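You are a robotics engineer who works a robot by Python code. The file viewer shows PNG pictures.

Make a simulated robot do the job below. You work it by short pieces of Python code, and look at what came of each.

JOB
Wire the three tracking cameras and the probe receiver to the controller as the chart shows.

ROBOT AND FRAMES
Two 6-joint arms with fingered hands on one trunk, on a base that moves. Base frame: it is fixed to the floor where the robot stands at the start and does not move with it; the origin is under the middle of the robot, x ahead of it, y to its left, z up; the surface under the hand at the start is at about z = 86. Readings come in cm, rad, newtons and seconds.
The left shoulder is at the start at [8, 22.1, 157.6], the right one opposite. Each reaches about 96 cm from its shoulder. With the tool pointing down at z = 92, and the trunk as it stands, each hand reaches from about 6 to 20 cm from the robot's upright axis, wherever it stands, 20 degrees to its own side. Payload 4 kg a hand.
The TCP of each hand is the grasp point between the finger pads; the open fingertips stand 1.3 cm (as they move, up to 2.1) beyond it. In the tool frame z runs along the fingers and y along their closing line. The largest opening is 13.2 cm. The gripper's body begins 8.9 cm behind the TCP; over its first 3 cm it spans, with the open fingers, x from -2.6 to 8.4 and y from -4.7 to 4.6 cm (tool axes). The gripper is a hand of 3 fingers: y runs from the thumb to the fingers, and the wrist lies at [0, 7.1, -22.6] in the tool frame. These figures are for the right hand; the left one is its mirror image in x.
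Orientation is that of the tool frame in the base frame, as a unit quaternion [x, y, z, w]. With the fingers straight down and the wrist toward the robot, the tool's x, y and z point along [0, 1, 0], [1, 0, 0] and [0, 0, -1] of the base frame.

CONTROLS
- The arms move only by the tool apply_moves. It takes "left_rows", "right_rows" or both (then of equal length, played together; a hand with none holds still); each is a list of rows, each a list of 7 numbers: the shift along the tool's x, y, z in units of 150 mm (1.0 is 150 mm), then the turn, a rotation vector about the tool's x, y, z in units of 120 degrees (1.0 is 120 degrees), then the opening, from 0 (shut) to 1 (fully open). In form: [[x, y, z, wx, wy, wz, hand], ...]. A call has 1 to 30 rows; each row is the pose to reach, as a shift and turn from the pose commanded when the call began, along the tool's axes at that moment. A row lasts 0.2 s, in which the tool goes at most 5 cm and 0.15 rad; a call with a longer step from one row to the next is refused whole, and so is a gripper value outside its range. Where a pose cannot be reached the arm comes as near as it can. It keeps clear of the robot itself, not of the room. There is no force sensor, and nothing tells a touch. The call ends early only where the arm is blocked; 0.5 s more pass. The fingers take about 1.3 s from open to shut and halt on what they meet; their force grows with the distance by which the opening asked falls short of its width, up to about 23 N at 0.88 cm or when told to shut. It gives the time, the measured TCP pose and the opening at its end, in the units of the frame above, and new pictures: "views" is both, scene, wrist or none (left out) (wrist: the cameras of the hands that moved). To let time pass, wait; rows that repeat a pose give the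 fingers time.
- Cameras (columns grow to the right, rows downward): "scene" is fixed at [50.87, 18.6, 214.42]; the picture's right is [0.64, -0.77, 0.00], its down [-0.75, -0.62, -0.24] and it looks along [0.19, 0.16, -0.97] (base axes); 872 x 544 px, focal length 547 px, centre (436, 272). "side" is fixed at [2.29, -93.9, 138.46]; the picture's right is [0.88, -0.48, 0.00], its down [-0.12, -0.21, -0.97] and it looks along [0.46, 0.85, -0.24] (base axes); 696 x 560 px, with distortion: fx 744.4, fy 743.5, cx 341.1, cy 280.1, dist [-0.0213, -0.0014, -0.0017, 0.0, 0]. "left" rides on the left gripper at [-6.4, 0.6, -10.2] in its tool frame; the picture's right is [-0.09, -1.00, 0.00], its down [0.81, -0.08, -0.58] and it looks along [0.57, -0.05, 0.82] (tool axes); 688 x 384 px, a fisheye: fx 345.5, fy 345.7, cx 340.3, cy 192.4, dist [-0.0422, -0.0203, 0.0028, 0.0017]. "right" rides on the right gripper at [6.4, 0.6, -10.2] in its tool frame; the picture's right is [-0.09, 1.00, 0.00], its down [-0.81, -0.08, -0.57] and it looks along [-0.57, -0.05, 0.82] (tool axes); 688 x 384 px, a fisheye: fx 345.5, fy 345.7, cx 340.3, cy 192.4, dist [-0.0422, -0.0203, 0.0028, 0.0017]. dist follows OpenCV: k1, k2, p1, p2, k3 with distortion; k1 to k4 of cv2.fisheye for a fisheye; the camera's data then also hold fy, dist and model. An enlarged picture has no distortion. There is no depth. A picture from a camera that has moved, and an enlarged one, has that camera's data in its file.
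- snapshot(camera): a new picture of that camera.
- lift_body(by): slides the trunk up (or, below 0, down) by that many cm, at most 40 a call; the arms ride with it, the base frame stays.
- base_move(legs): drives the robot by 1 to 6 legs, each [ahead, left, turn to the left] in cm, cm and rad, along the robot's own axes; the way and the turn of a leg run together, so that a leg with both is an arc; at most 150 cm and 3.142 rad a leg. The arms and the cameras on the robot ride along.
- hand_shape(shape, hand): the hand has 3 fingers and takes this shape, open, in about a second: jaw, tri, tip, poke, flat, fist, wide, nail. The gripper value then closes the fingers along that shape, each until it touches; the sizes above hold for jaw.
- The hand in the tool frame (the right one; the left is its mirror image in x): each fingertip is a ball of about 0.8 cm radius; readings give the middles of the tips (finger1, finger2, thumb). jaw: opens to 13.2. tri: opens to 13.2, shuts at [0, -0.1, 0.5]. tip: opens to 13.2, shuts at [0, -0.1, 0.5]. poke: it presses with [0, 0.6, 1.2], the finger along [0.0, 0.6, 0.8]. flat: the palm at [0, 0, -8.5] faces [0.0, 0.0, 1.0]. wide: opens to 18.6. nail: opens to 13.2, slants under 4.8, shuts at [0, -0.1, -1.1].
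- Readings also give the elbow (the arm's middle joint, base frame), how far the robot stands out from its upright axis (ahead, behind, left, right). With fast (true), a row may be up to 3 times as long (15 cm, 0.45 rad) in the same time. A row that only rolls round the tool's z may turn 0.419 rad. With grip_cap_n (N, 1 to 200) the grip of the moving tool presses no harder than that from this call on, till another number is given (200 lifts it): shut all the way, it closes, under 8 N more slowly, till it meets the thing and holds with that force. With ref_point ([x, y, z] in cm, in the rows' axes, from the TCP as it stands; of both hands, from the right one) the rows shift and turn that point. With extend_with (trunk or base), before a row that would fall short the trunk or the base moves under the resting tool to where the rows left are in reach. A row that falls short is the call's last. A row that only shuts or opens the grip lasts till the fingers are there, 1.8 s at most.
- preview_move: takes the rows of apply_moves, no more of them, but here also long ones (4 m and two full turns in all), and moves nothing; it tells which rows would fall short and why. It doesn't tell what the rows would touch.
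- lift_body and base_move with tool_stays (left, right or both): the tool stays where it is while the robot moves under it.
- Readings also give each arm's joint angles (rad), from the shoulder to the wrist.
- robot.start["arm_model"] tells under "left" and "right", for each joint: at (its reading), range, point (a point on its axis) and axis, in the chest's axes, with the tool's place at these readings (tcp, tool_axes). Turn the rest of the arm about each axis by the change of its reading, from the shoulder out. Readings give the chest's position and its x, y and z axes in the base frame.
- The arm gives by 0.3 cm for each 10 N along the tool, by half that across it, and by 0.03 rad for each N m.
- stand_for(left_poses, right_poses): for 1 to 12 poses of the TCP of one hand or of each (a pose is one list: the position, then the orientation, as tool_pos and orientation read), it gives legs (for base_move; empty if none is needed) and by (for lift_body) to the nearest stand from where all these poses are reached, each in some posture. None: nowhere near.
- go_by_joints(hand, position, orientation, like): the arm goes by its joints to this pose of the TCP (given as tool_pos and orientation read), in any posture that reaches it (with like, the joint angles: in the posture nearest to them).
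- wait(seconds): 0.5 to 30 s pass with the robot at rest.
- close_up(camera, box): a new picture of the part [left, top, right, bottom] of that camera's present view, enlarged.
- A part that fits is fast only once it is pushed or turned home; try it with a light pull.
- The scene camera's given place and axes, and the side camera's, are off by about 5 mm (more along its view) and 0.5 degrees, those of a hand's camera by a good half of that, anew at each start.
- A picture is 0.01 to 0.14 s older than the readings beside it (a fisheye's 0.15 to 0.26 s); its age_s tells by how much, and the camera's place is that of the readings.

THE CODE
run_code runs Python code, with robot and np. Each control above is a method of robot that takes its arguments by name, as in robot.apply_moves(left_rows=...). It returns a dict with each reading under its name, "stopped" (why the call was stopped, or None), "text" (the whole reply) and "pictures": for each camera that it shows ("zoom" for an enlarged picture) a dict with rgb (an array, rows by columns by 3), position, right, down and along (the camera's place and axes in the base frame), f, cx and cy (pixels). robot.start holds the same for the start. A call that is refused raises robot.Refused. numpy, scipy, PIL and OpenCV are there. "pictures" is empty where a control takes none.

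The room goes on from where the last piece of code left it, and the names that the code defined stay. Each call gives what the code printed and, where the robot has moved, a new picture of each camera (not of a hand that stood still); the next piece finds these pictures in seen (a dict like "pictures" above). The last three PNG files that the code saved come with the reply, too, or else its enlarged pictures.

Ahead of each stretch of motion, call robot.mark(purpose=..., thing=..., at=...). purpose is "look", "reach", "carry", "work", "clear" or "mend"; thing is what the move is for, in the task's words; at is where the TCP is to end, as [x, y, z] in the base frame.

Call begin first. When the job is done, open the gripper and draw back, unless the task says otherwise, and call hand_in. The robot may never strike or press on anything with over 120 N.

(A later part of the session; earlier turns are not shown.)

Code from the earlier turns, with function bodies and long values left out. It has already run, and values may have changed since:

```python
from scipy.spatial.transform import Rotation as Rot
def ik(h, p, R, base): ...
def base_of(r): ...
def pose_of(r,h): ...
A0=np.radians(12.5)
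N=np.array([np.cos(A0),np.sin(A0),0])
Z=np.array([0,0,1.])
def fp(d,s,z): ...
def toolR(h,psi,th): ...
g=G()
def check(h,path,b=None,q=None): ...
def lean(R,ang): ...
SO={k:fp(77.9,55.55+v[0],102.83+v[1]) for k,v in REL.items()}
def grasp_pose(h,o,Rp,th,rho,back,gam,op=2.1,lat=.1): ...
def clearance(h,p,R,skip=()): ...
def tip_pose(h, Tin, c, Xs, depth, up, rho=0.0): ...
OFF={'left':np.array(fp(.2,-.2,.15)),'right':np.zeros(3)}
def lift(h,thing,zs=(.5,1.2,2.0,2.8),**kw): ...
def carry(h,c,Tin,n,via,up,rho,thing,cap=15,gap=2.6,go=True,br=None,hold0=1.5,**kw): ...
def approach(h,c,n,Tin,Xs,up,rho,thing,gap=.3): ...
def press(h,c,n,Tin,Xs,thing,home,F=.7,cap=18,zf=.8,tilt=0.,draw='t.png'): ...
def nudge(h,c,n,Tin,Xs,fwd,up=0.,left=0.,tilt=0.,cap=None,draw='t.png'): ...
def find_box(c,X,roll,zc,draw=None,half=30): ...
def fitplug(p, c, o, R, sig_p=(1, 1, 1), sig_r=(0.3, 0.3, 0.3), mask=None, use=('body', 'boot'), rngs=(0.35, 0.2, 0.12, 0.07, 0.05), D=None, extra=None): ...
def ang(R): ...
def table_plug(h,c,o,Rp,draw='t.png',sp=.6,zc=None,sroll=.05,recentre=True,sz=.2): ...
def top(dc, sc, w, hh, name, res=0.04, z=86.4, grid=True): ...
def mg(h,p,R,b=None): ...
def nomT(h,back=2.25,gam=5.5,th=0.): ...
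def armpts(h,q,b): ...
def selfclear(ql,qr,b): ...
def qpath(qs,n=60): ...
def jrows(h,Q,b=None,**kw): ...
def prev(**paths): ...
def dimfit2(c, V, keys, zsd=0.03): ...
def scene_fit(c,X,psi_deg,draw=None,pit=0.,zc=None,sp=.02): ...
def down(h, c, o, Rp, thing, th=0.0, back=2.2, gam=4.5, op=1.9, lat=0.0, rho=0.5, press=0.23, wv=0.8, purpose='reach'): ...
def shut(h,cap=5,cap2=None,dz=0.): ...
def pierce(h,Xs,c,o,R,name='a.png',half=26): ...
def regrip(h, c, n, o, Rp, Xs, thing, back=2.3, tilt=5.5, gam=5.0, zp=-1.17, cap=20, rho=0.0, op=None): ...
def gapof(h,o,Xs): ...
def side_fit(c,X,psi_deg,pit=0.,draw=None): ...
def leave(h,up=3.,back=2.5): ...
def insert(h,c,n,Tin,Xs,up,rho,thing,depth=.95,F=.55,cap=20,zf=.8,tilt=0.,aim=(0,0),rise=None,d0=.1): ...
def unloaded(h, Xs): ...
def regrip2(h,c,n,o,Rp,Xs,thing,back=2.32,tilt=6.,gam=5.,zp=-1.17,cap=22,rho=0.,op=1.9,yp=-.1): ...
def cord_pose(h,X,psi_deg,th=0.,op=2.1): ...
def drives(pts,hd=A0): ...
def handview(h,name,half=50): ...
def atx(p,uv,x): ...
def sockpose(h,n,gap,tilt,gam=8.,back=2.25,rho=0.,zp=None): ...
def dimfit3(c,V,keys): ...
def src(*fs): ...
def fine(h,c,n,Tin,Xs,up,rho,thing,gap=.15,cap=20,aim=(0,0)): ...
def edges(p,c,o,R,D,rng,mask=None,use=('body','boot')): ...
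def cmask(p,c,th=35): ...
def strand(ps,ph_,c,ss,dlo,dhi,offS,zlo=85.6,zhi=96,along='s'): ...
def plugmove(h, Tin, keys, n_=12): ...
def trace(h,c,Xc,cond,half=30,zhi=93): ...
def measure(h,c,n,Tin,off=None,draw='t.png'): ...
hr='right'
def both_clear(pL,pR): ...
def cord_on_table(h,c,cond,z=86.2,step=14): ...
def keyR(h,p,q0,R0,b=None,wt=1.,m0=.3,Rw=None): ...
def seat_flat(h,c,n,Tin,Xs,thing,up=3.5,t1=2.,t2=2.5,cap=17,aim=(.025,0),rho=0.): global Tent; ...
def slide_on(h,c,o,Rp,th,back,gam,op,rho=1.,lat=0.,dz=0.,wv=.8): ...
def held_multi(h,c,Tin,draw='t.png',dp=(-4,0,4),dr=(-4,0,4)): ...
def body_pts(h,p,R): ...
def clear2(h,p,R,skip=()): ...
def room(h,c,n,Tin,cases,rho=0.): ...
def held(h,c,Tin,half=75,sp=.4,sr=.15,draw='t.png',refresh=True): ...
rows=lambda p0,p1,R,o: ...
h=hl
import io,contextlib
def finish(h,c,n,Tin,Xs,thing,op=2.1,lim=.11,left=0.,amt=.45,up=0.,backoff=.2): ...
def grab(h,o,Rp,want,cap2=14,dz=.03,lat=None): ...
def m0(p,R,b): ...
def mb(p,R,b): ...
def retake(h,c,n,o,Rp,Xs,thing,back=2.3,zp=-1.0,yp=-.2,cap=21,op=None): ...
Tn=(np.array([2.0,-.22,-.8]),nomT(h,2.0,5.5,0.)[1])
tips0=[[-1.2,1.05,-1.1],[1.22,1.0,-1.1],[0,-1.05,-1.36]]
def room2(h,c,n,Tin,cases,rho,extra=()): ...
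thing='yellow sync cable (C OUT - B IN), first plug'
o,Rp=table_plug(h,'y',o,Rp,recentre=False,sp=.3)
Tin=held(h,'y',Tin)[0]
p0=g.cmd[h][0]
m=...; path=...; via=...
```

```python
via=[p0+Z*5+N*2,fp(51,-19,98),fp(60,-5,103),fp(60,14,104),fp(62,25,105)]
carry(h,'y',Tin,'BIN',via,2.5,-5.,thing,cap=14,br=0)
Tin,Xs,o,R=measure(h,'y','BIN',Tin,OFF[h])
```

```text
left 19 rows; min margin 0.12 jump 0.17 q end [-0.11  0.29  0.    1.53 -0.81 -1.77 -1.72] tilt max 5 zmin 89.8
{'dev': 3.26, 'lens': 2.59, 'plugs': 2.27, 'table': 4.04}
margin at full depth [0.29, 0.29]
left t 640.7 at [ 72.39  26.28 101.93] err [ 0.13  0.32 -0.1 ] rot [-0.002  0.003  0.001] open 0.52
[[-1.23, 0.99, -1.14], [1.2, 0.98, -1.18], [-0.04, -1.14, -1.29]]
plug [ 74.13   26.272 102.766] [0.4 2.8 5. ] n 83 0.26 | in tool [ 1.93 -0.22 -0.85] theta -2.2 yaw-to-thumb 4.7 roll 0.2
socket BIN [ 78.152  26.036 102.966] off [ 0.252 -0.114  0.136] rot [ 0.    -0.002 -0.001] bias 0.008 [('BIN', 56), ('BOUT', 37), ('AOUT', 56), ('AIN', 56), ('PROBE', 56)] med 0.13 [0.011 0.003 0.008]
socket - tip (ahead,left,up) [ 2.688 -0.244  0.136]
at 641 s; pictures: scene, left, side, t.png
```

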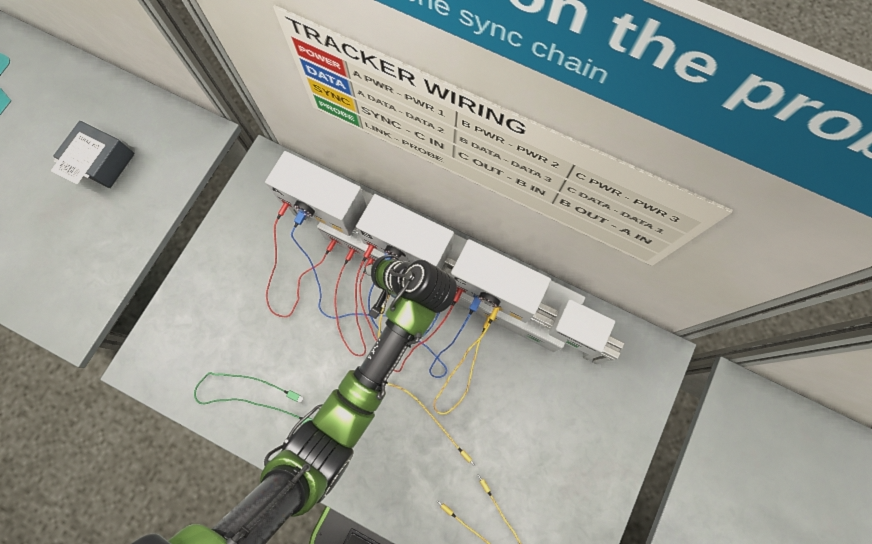

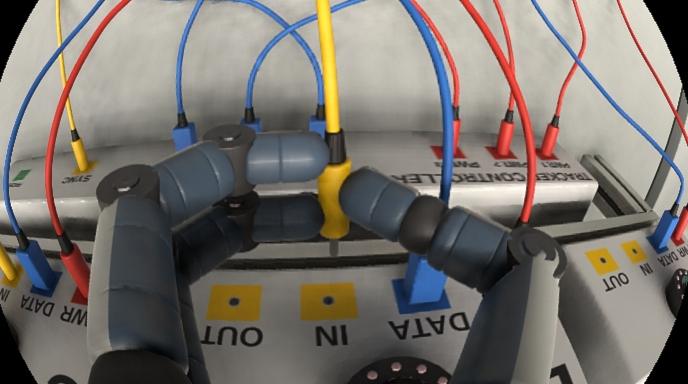

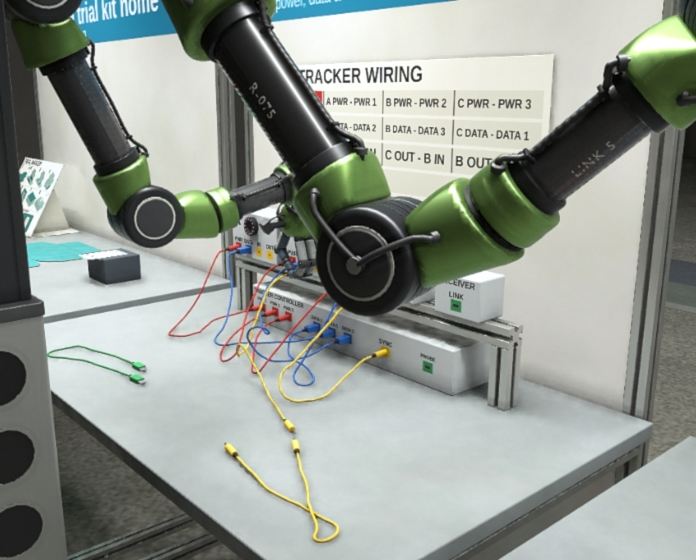

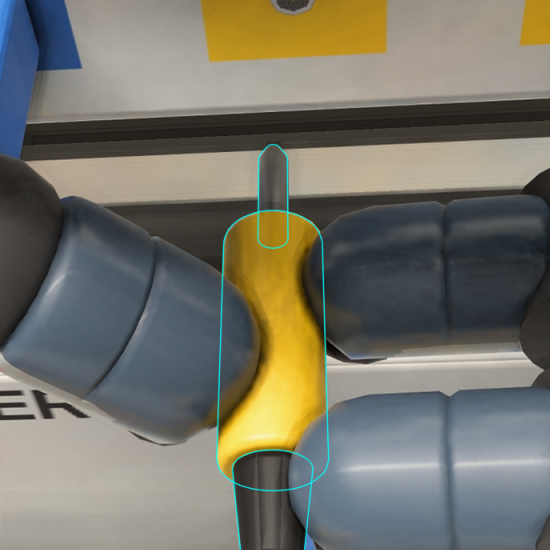

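```python
g.bias,g.bsd=.009,.004
Tin,Xs,o,R=approach(h,'y','BIN',Tin,Xs,3.5,-5.,thing,gap=.3)
pierce(h,Xs,'y',o,R)
```

```text
left t 642.0 at [ 74.78  25.79 102.03] err [ 0.12  0.04 -0.09] rot [0.005 0.005 0.007] open 0.52
plug [ 76.538  25.782 102.905] [0.5 3.3 5.6] n 83 0.29 | in tool [ 1.91 -0.22 -0.86] theta -2.0 yaw-to-thumb 4.8 roll 0.2
socket BIN [ 78.272  25.954 103.022] off [ 0.372 -0.196  0.192] rot [-0.    -0.003  0.   ] bias 0.010 [('BIN', 53), ('BOUT', 17), ('AOUT', 56), ('AIN', 56), ('PROBE', 56)] med 0.14 [0.01  0.003 0.009]
socket - tip (ahead,left,up) [0.401 0.162 0.041]
at 642 s; pictures: scene, left, side, t.png, a.png
```

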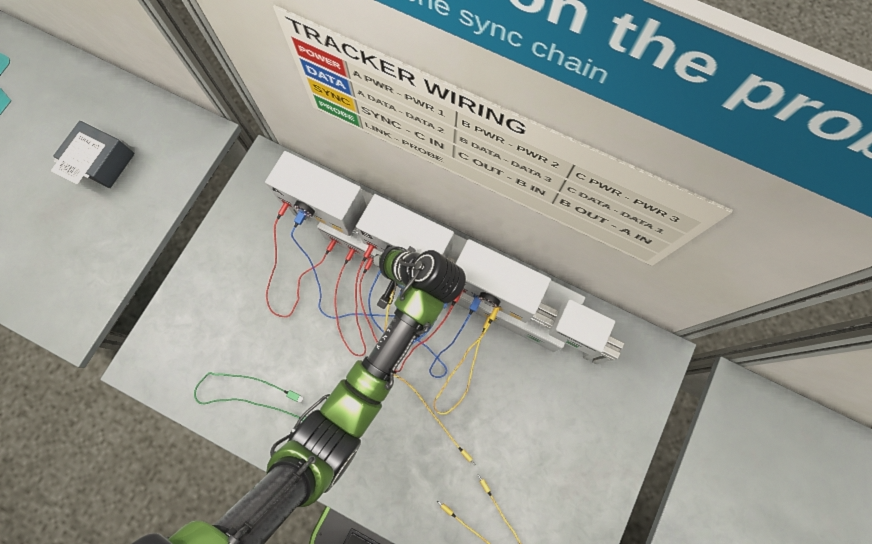

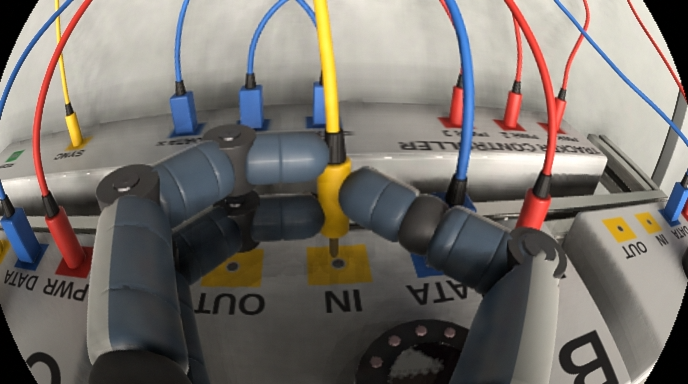

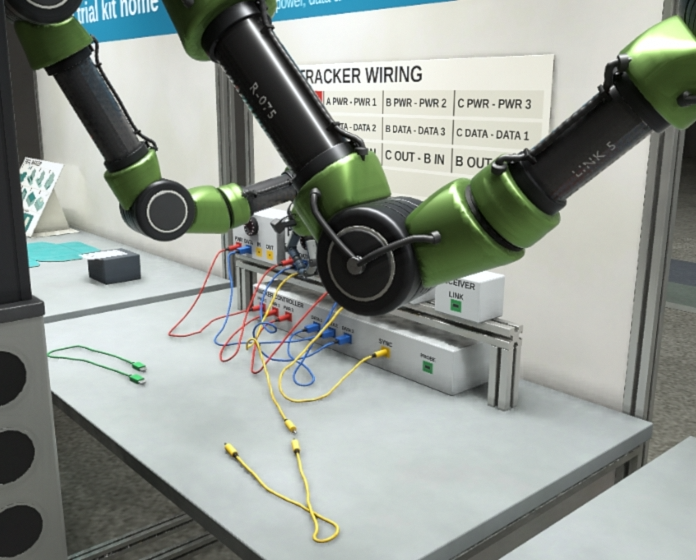

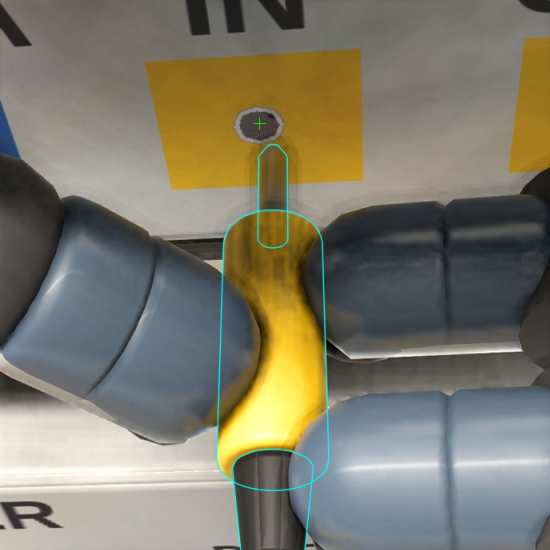

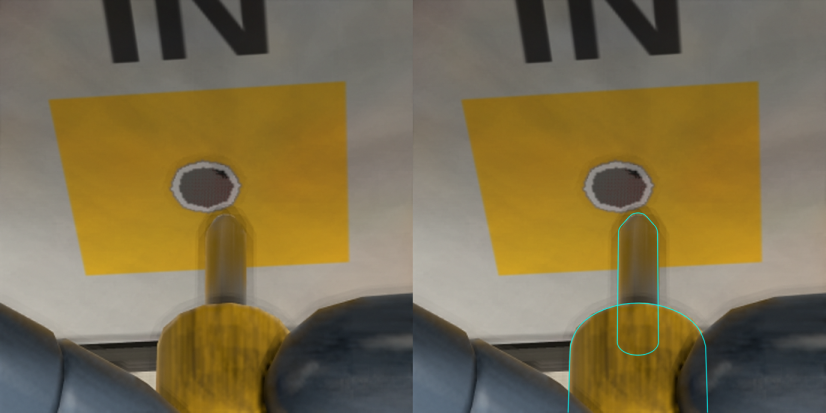

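```python
Tin,Xs,o,R=fine(h,'y','BIN',Tin,Xs,3.5,-5.,thing,gap=.12,cap=14,aim=(.02,0))
pierce(h,Xs,'y',o,R)
```

```text
left t 642.7 at [ 75.04  26.09 102.11] err [ 0.09  0.14 -0.04] rot [0.005 0.004 0.002] open 0.52
plug [ 77.001  26.159 102.91 ] [-0.1  3.6  5.2] n 82 0.3 | in tool [ 1.92 -0.22 -0.85] theta -2.1 yaw-to-thumb 4.8 roll 0.2
socket BIN [ 78.331  26.139 102.962] off [ 0.431 -0.011  0.132] rot [ 0.001 -0.002 -0.001] bias 0.010 [('BIN', 46), ('BOUT', 8), ('AOUT', 56), ('AIN', 56), ('PROBE', 56)] med 0.12 [0.01  0.003 0.01 ]
socket - tip (ahead,left,up) [-0.003 -0.018 -0.033]
at 643 s; pictures: scene, left, side, t.png, a.png
```

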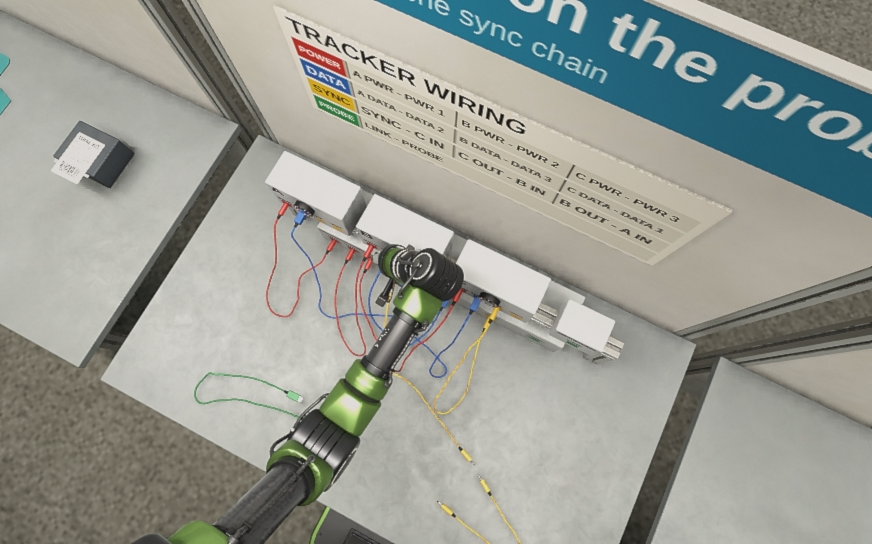

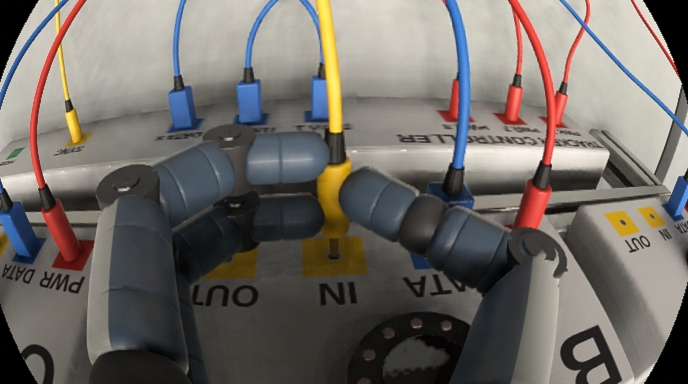

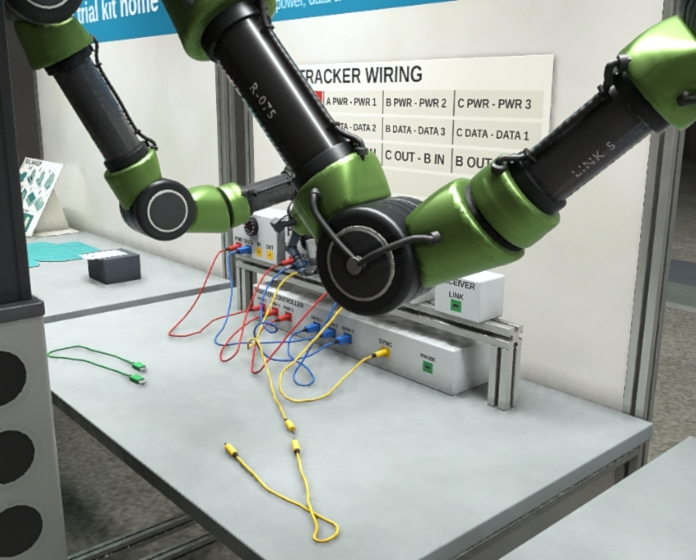

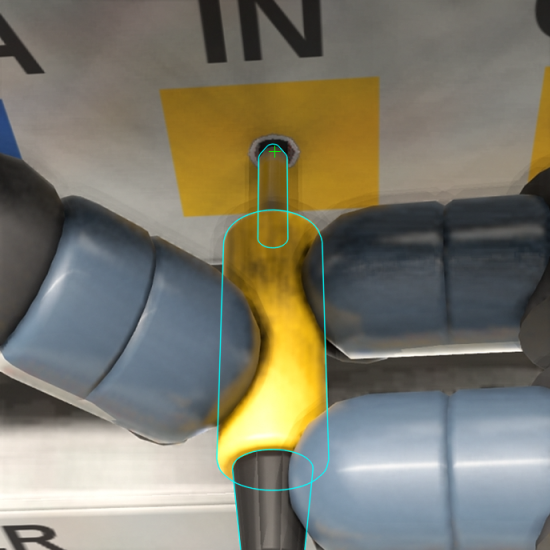

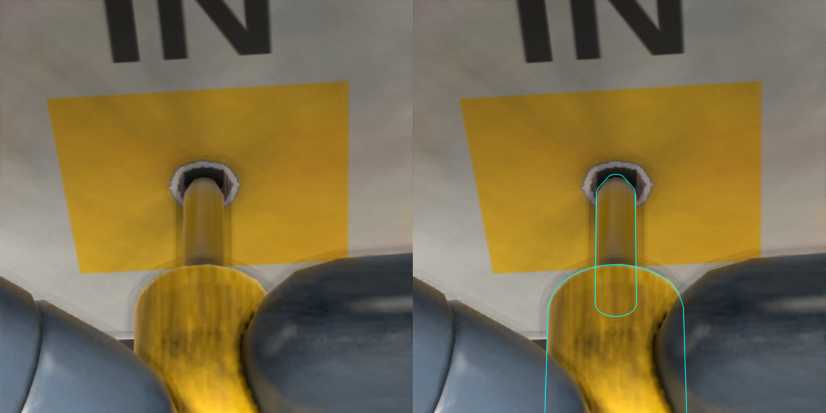

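```python
Tent=Tin
Tin,Xs,o,R=insert(h,'y','BIN',Tin,Xs,3.5,-5.,thing,depth=.95,F=.5,cap=16,tilt=3.)
gp=gapof(h,o,Xs);g.tips=g.r[h+'_fingertips'];print(clearance(h,pose_of(g.r,h)[0]-(g.Xc-SO['BIN']),pose_of(g.r,h)[1]));g.tips=None
pierce(h,Xs,'y',o,R)
```

```text
left t 644.5 at [ 75.96  26.04 102.34] err [-0.28  0.14 -0.05] rot [0.    0.009 0.005] open 0.54
[[-1.23, 0.99, -1.14], [1.2, 0.98, -1.18], [0.04, -0.99, -1.23]]
plug [ 77.691  25.928 102.995] [-0.8  2.6  5. ] n 73 0.28 | in tool [ 1.85 -0.19 -0.72] theta 1.3 yaw-to-thumb 3.8 roll 0.2
socket BIN [ 78.21   25.899 102.984] off [ 0.31  -0.251  0.154] rot [ 0.001 -0.012 -0.002] bias 0.009 [('BIN', 27), ('AOUT', 56), ('AIN', 56), ('PROBE', 56)] med 0.12 [0.013 0.005 0.014]
socket - tip (ahead,left,up) [-0.814 -0.01  -0.072]
gap on the axis 0.508
gap on the axis 0.508
{'dev': 0.36, 'lens': 0.07, 'plugs': 1.03, 'table': 16.21}
at 645 s; pictures: scene, left, side, t.png, a.png
```

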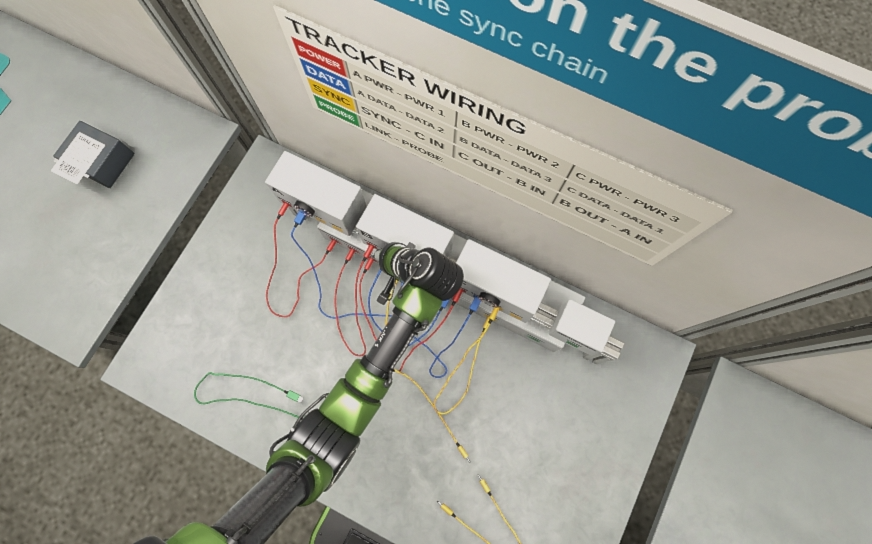

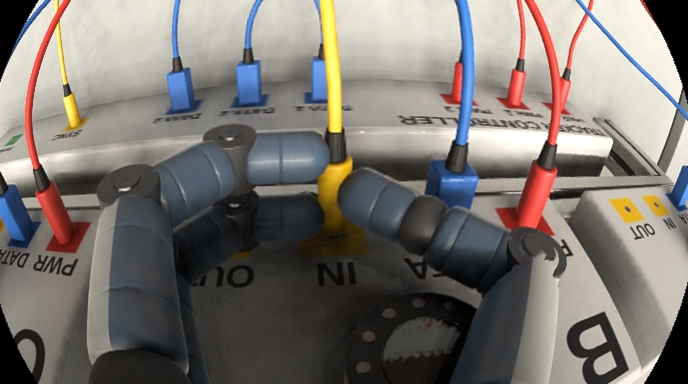

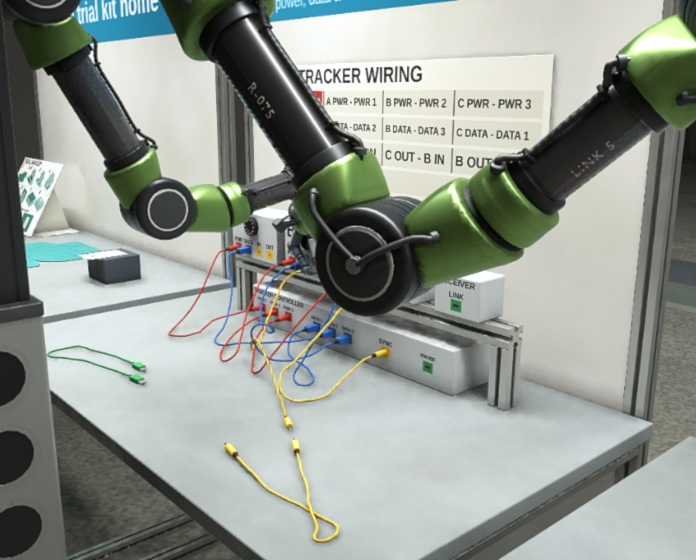

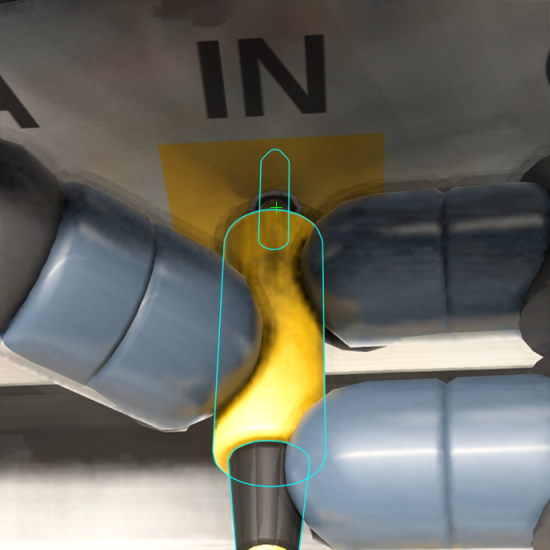

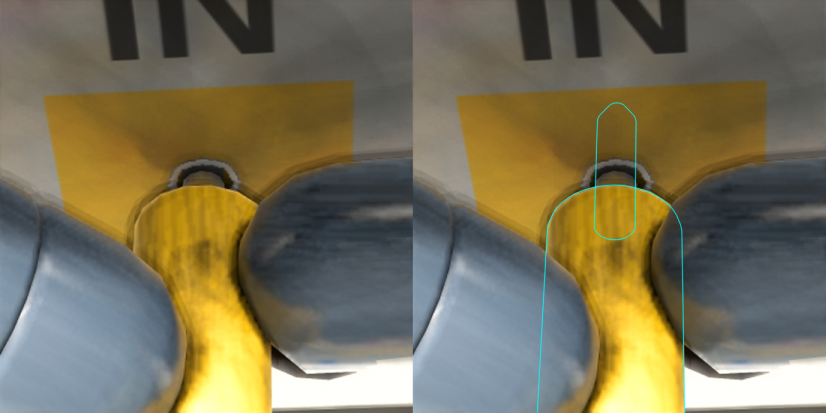

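```python
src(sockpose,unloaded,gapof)
for tilt,rho in((8,-5),(10,-5),(8,-9),(10,-9)):
    R_=Rot.from_rotvec(-N*np.radians(rho)).as_matrix()@toolR(h,A0-np.radians(5),np.radians(tilt));out=[]
    for gp_,w_ in((.5,.6),(-.05,0.)):
        C=SO['BIN']-N*(gp_+2.25)-Z*.05;p1=C-R_@np.array([0,-.1,-1.1]);g.tips=np.array(tips0)+np.array([[0,w_,0],[0,w_,0],[0,-w_,0]])
        out.append(clear2(h,p1,R_,('BIN',)))
    g.tips=None;print(tilt,rho,out,m0(p1,R_,base_of(g.r)))
```

```text
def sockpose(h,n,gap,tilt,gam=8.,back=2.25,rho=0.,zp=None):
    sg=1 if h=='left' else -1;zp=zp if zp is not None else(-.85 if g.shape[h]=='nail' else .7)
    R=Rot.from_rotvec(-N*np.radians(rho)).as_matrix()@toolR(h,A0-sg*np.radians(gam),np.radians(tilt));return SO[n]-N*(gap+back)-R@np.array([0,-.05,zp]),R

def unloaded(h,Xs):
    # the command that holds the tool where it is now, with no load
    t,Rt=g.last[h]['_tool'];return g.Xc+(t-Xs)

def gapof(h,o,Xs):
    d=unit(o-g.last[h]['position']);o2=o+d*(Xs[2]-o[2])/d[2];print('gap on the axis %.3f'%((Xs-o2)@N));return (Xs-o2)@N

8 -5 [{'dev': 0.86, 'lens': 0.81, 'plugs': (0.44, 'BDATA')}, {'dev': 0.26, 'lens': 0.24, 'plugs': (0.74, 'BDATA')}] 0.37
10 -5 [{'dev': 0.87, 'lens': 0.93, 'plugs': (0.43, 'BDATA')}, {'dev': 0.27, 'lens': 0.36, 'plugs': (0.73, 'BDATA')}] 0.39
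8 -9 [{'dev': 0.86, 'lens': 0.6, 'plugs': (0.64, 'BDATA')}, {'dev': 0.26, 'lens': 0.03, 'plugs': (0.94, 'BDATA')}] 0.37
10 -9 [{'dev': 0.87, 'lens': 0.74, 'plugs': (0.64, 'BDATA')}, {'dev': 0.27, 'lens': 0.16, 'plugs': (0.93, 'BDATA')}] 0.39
at 645 s; pictures: none, as the robot has not moved
```

```python
Tin,Xs,o,R=regrip2(h,'y','BIN',o,R,Xs,thing,back=2.28,tilt=9.,gam=5.,zp=-1.1,cap=22,rho=-5.,op=1.7)
Tent=Tin
g.tips=g.r[h+'_fingertips'];print(clearance(h,pose_of(g.r,h)[0]-(Xs-SO['BIN']),pose_of(g.r,h)[1]));g.tips=None
```

```text
gap on the axis 0.508
unload [-0.37  0.08 -0.11] shift [-0.3  -0.07 -0.31]
left t 647.7 at [ 75.87  26.12 101.81] err [ 0.31  0.22 -0.15] rot [-0.     0.001  0.001] open 0.58
[[-1.23, 0.99, -1.14], [1.24, 1.09, -1.11], [0.04, -0.99, -1.23]]
plug [ 77.782  26.092 102.998] [ 0.2  1.5 -0.1] n 71 0.41 | in tool [ 2.19 -0.23 -0.78] theta 7.3 yaw-to-thumb 5.3 roll -4.2
socket BIN [ 78.169  26.088 103.012] off [ 0.269 -0.062  0.182] rot [-0.    -0.    -0.001] bias 0.010 [('BIN', 30), ('AOUT', 56), ('AIN', 56)] med 0.10 [0.026 0.008 0.02 ]
socket - tip (ahead,left,up) [-0.947 -0.008 -0.021]
gap on the axis 0.405
{'dev': 0.51, 'lens': 0.53, 'plugs': 0.73, 'table': 15.66}
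at 648 s; pictures: scene, left, side, t.png
```

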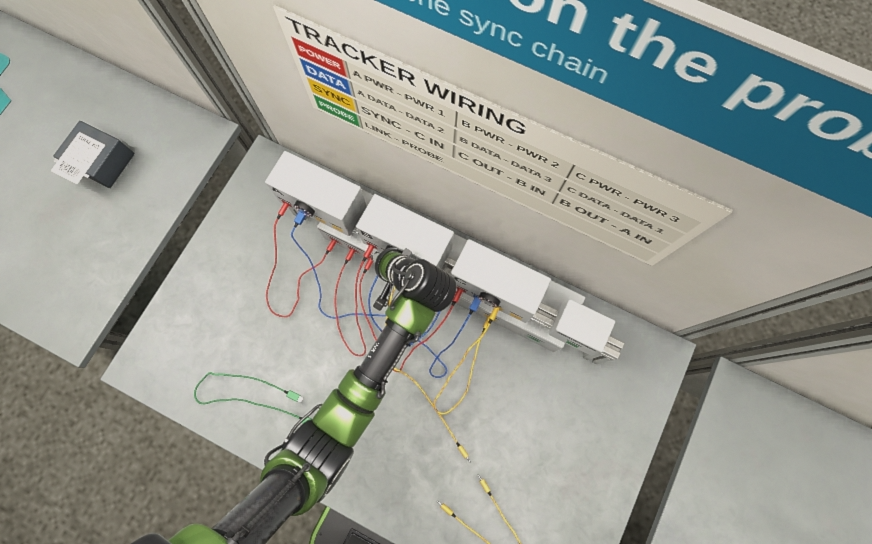

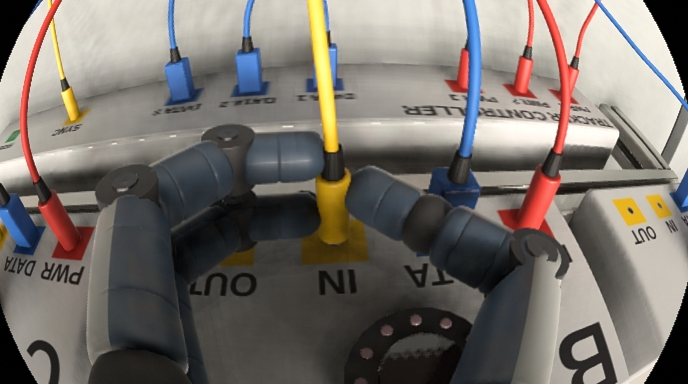

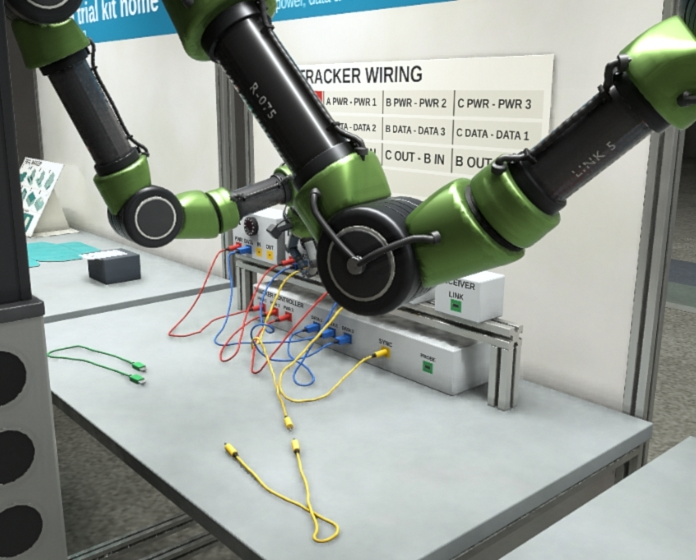

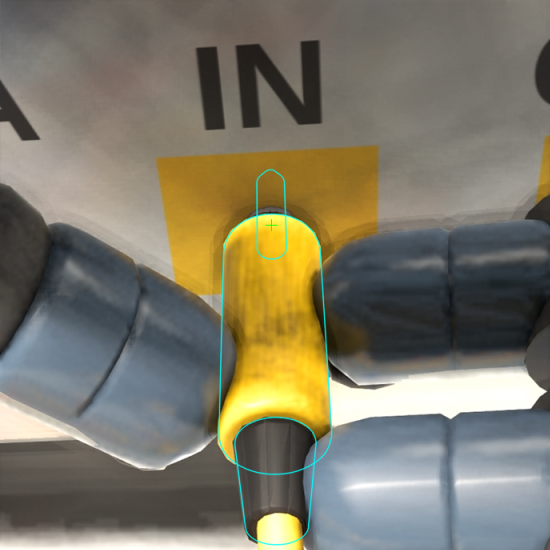

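```python
Tin,Xs,o,R=press(h,'y','BIN',Tin,Xs,thing,1.6,F=.85,cap=22,tilt=1.5)
gapof(h,o,Xs);g.tips=g.r[h+'_fingertips'];print(clearance(h,pose_of(g.r,h)[0]-(Xs-SO['BIN']),pose_of(g.r,h)[1]));g.tips=None
pierce(h,Xs,'y',o,R)
```

```text
left t 649.2 at [ 76.38  26.08 101.93] err [-0.35  0.23 -0.4 ] rot [-0.001  0.011  0.006] open 0.57
[[-1.23, 0.99, -1.14], [1.24, 1.09, -1.11], [0.04, -0.99, -1.23]]
plug [ 78.124  26.02  103.07 ] [ 0.9 -1.5 -0.1] n 67 0.3 | in tool [ 2.01 -0.14 -0.78] theta 11.5 yaw-to-thumb 5.6 roll -4.1
socket BIN [ 78.241  26.025 102.984] off [ 0.341 -0.125  0.154] rot [-0.    -0.001 -0.001] bias 0.009 [('BIN', 22), ('AOUT', 56), ('AIN', 56)] med 0.10 [0.027 0.009 0.021]
socket - tip (ahead,left,up) [-1.217 -0.016 -0.051]
gap on the axis 0.010
{'dev': 0.09, 'lens': 0.24, 'plugs': 0.81, 'table': 15.79}
at 649 s; pictures: scene, left, side, t.png, a.png
```

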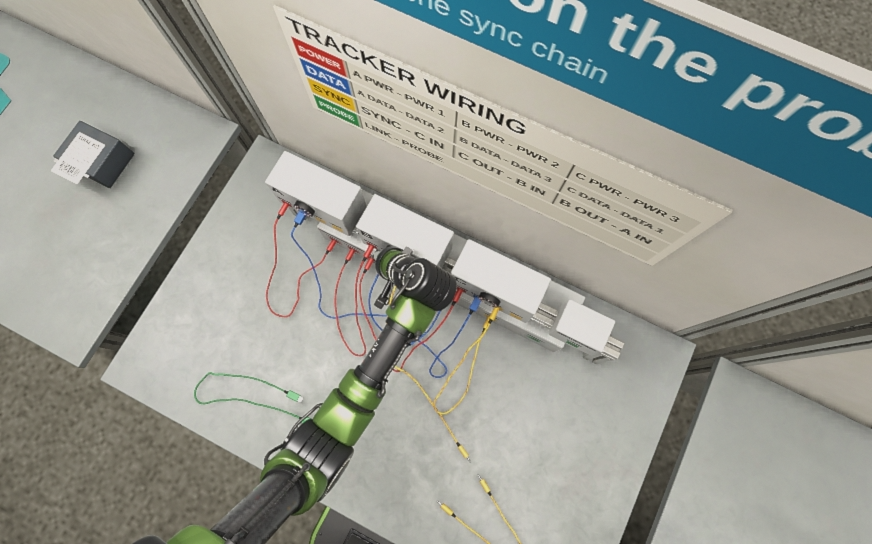

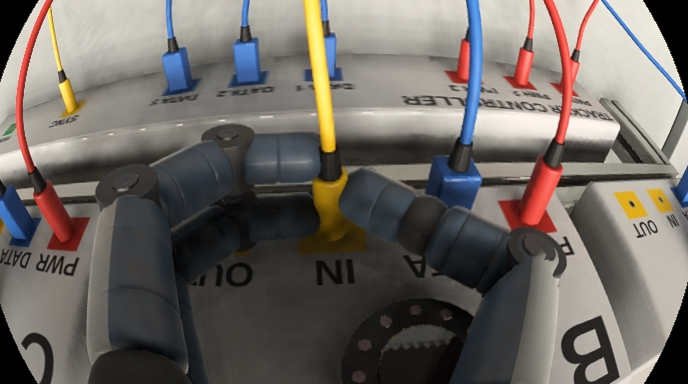

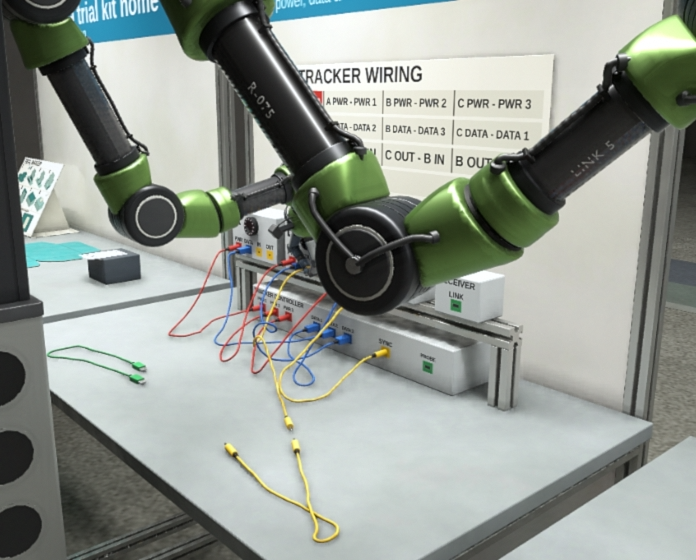

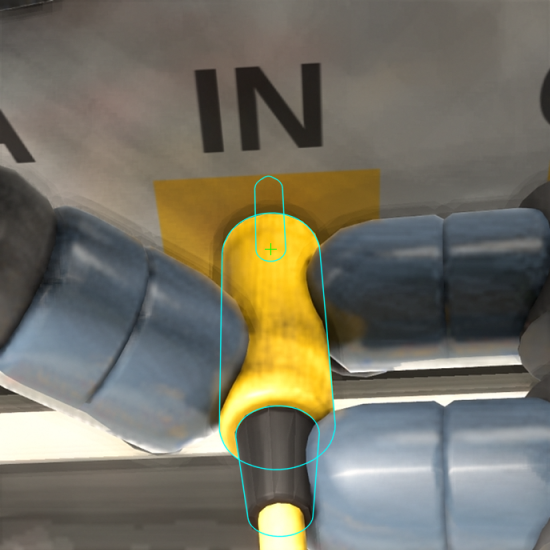

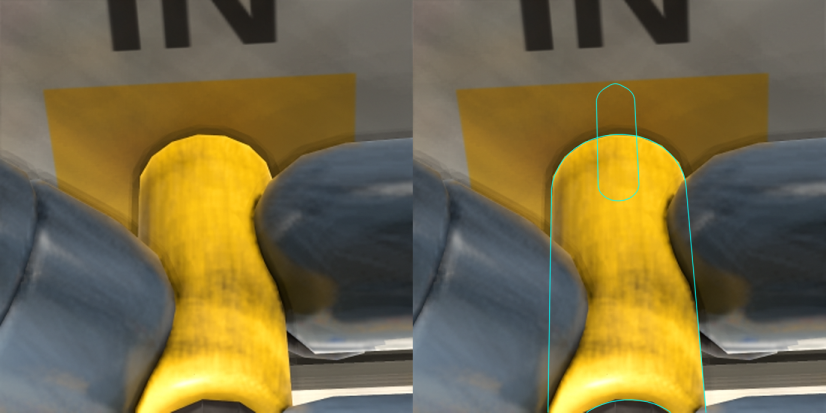

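```python
Tin,Xs,o,R=nudge(h,'y','BIN',Tin,Xs,.28,up=.08,left=0.,cap=22)
gapof(h,o,Xs);print(g.r[h+'_fingertips'])
pierce(h,Xs,'y',o,R)
```

```text
left t 649.8 at [ 76.41  26.08 101.97] err [-0.61  0.24 -0.44] rot [-0.001  0.011  0.006] open 0.57
[[-1.23, 0.99, -1.14], [1.24, 1.09, -1.11], [0.04, -0.99, -1.23]]
plug [ 78.142  26.022 103.087] [ 0.8 -1.8 -0.1] n 72 0.3 | in tool [ 1.99 -0.13 -0.75] theta 11.7 yaw-to-thumb 5.5 roll -4.2
socket BIN [ 78.141  26.024 103.005] off [ 0.241 -0.126  0.175] rot [-0.    -0.    -0.001] bias 0.009 [('BIN', 19), ('AOUT', 56), ('AIN', 56)] med 0.10 [0.028 0.01  0.022]
socket - tip (ahead,left,up) [-1.335 -0.018 -0.041]
gap on the axis -0.104
[[-1.23, 0.99, -1.14], [1.24, 1.09, -1.11], [0.04, -0.99, -1.23]]
at 650 s; pictures: scene, side, t.png, a.png
```

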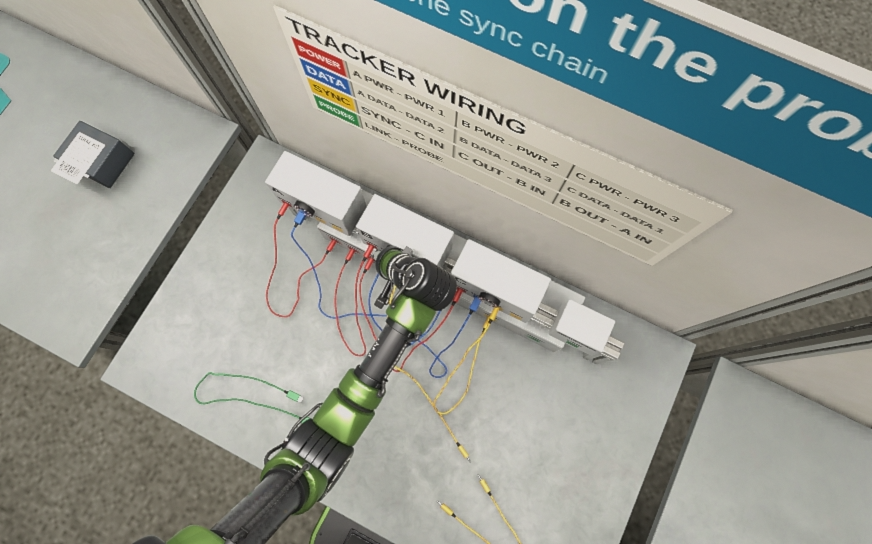

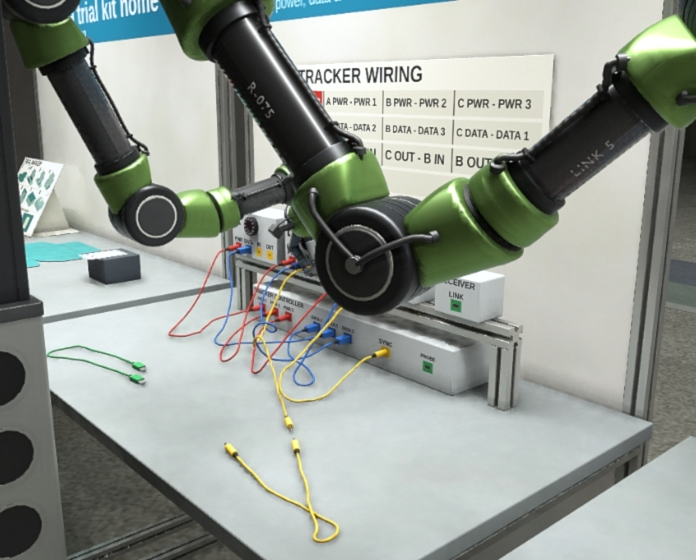

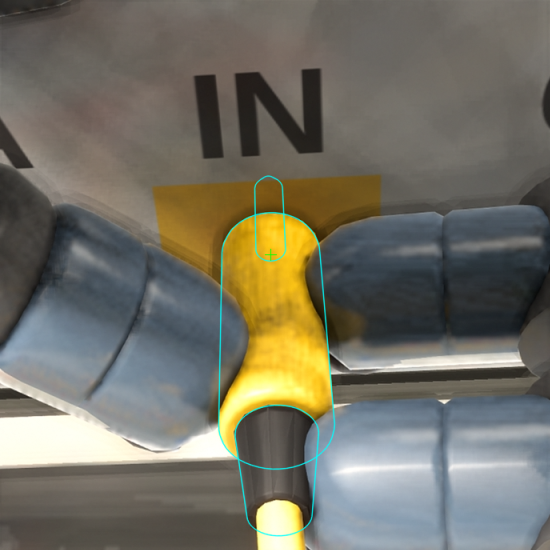

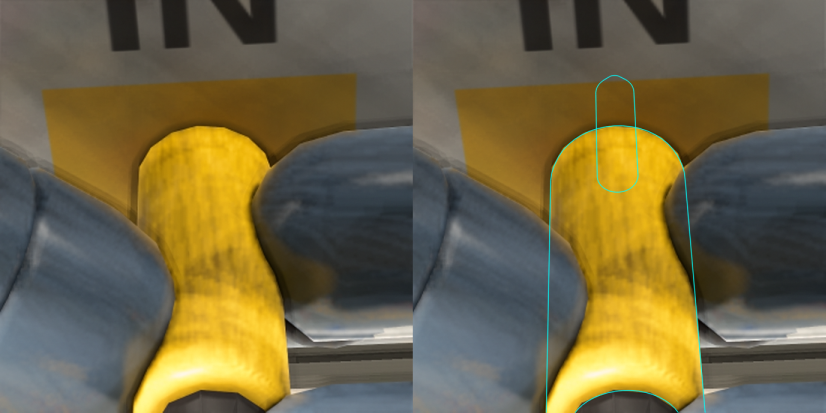

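```python
Tin,Xs,o,R=finish(h,'y','BIN',Tin,Xs,thing,op=1.7,lim=.02,amt=.5,backoff=.2)
top(50,0,60,46,'top.png',res=0.05)
```

```text
left t 650.8 at [ 76.33  26.12 101.75] err [0.46 0.18 0.01] rot [-0.001 -0.001  0.002] open 0.58
plug [ 78.171  25.945 103.044] [ 0.5  1.2 -0.1] n 70 0.32 | in tool [ 2.09 -0.13 -0.89] theta 9.3 yaw-to-thumb 5.3 roll -4.2
socket BIN [ 78.167  25.943 102.999] off [ 0.267 -0.207  0.169] rot [ 0.    -0.001  0.   ] bias 0.009 [('BIN', 23), ('AOUT', 56), ('AIN', 56)] med 0.10 [0.025 0.008 0.02 ]
socket - tip (ahead,left,up) [-1.339 -0.013 -0.073]
gap on the axis -0.062
left t 652.2 at [ 75.99  26.15 101.76] err [ 0.08  0.25 -0.16] rot [-0.     0.001  0.002] open 1.72
plug [ 78.091  26.171 103.05 ] [-0.1  1.8 -0.1] n 147 0.32 | in tool [ 2.32 -0.15 -0.77] theta 8.6 yaw-to-thumb 4.8 roll -4.3
socket BIN [ 78.072  26.166 103.026] off [0.172 0.016 0.196] rot [ 0.001 -0.003 -0.001] bias 0.009 [('BIN', 38), ('BOUT', 6), ('AOUT', 56), ('AIN', 56)] med 0.11 [0.02  0.006 0.016]
socket - tip (ahead,left,up) [-1.354 -0.003 -0.066]
gap on the axis -0.052
['PWR1', 'APWR', 'SYNC', 'CIN', 'DATA1', 'CDATA', 'DATA2', 'ADATA', 'DATA3', 'BDATA', 'PWR3', 'CPWR', 'PWR2', 'BPWR', 'BIN']
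at 652 s; pictures: scene, left, side, t.png, top.png
```

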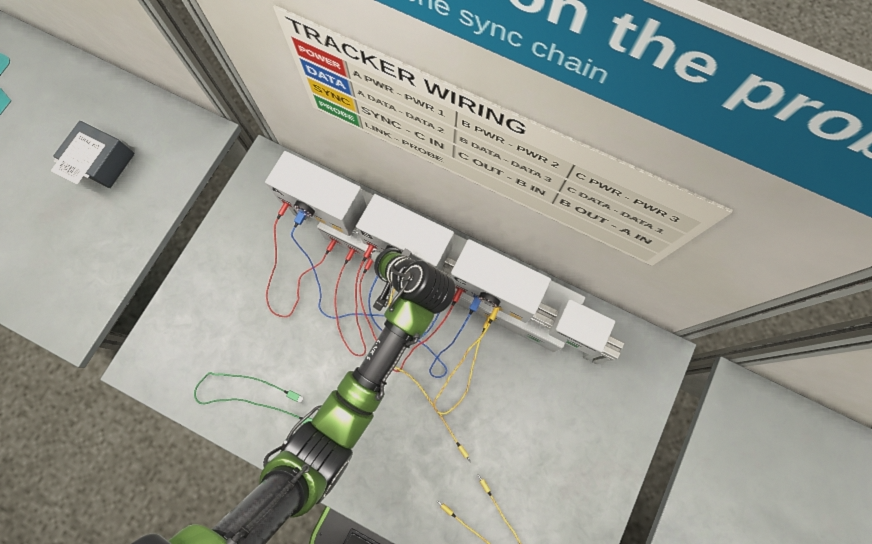

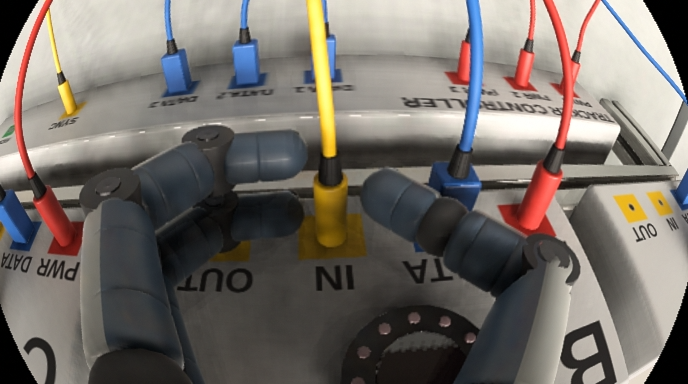

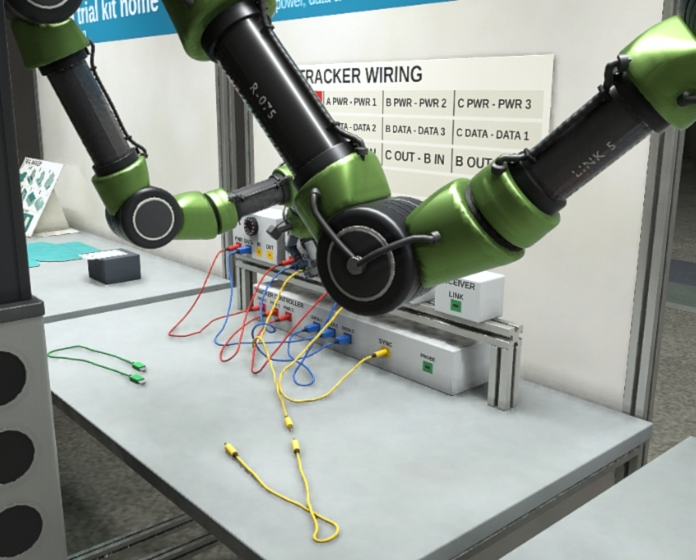

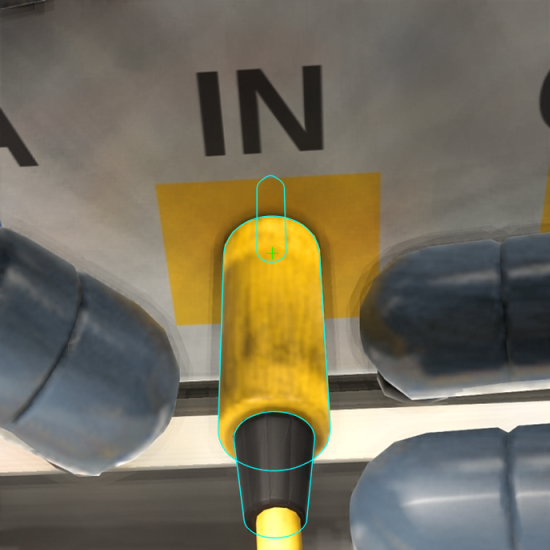

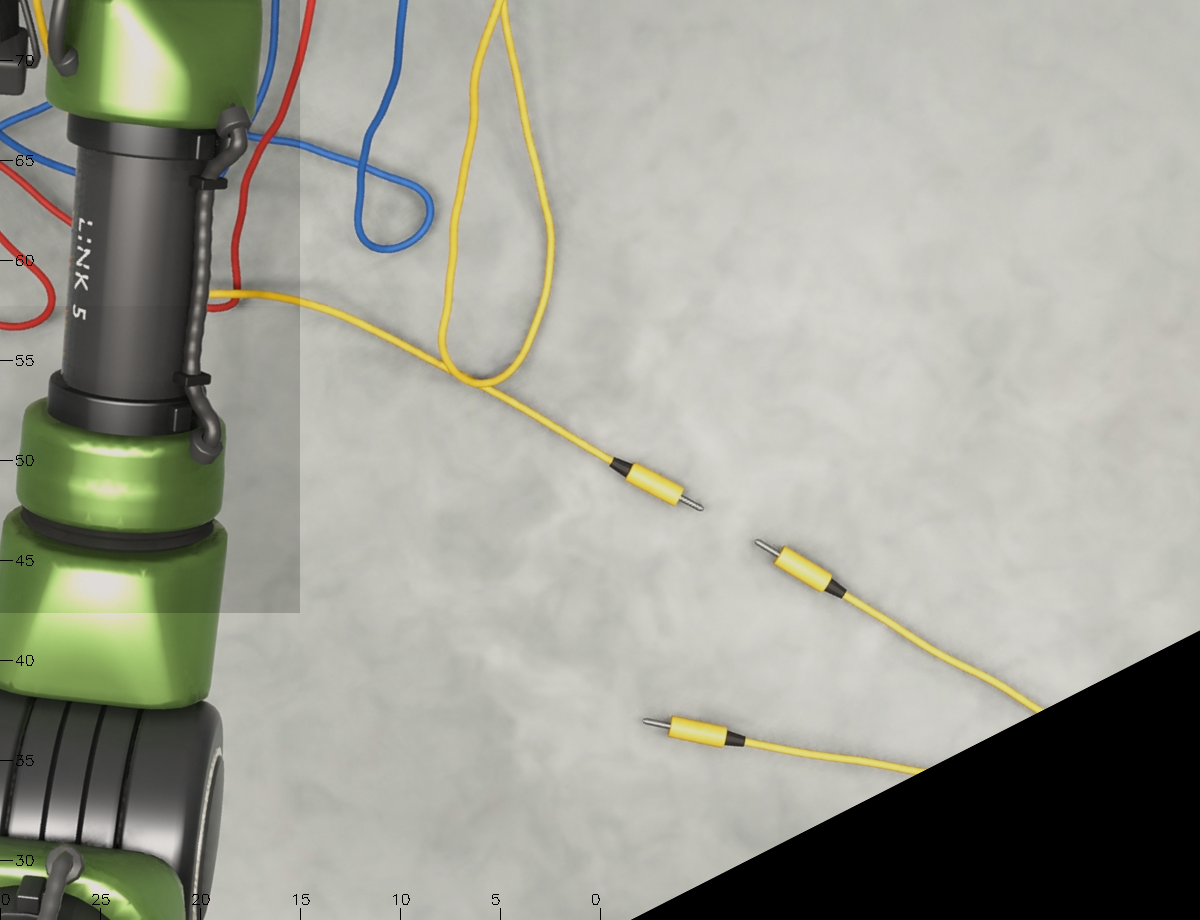

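```python
thing='yellow sync cable (C OUT - B IN), second plug'
oB,RB=scene_fit('y',fp(48.9,-2.7,86.4),-121,draw='a.png')[:2]
pg,Rg=grasp_pose(h,oB,RB,np.radians(-.5),np.radians(.5),1.98,np.radians(4.5),op=1.8,lat=0)
b=base_of(g.r)
print([(x[0].round(2),round(float(x[1]),2)) for x in ik(h,pg,Rg,b)],m0(pg+Z*3-N*2,Rg,b))
for rho in(-10,-16,-22):
    for dep,up in((-2.6,2.5),(0,3.5),(2.,9)):
        pe=tip_pose(h,Tn,'y',SO['COUT'],dep,np.radians(up),np.radians(rho));o_=ik(h,*pe,b)
        print(rho,dep,(o_[0][0].round(2),round(float(o_[0][1]),2)) if o_ else None)
```

```text
scene plug [48.24 -3.93 86.53] [-117.7   -0.1    0. ] 162 0.39
[(array([-0.81, -0.22,  0.  ,  1.67, -0.23, -0.78, -2.78]), 0.22), (array([-0.81, -0.22,  0.  ,  1.67,  2.91,  0.78,  0.36]), -0.04)] 0.26
-10 -2.6 (array([-0.6 ,  0.54,  0.  ,  1.11, -0.84, -1.99, -1.28]), 0.02)
-10 0 (array([-0.58,  0.61,  0.  ,  0.99, -0.84, -1.93, -1.24]), 0.08)
-10 2.0 (array([-0.58,  0.62,  0.  ,  0.97, -0.86, -1.86, -1.16]), 0.15)
-16 -2.6 (array([-0.63,  0.59,  0.  ,  0.99, -0.92, -2.01, -1.25]), -0.0)
-16 0 (array([-0.61,  0.66,  0.  ,  0.86, -0.91, -1.95, -1.2 ]), 0.06)
-16 2.0 (array([-0.6 ,  0.68,  0.  ,  0.82, -0.93, -1.88, -1.11]), 0.12)
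-22 -2.6 (array([-0.65,  0.64,  0.  ,  0.86, -0.98, -2.02, -1.21]), -0.01)
-22 0 (array([-0.63,  0.74,  0.  ,  0.69, -0.97, -1.95, -1.14]), 0.05)
-22 2.0 (array([-0.63,  0.76,  0.  ,  0.62, -0.99, -1.89, -1.04]), 0.11)
at 652 s; pictures: a.png
```

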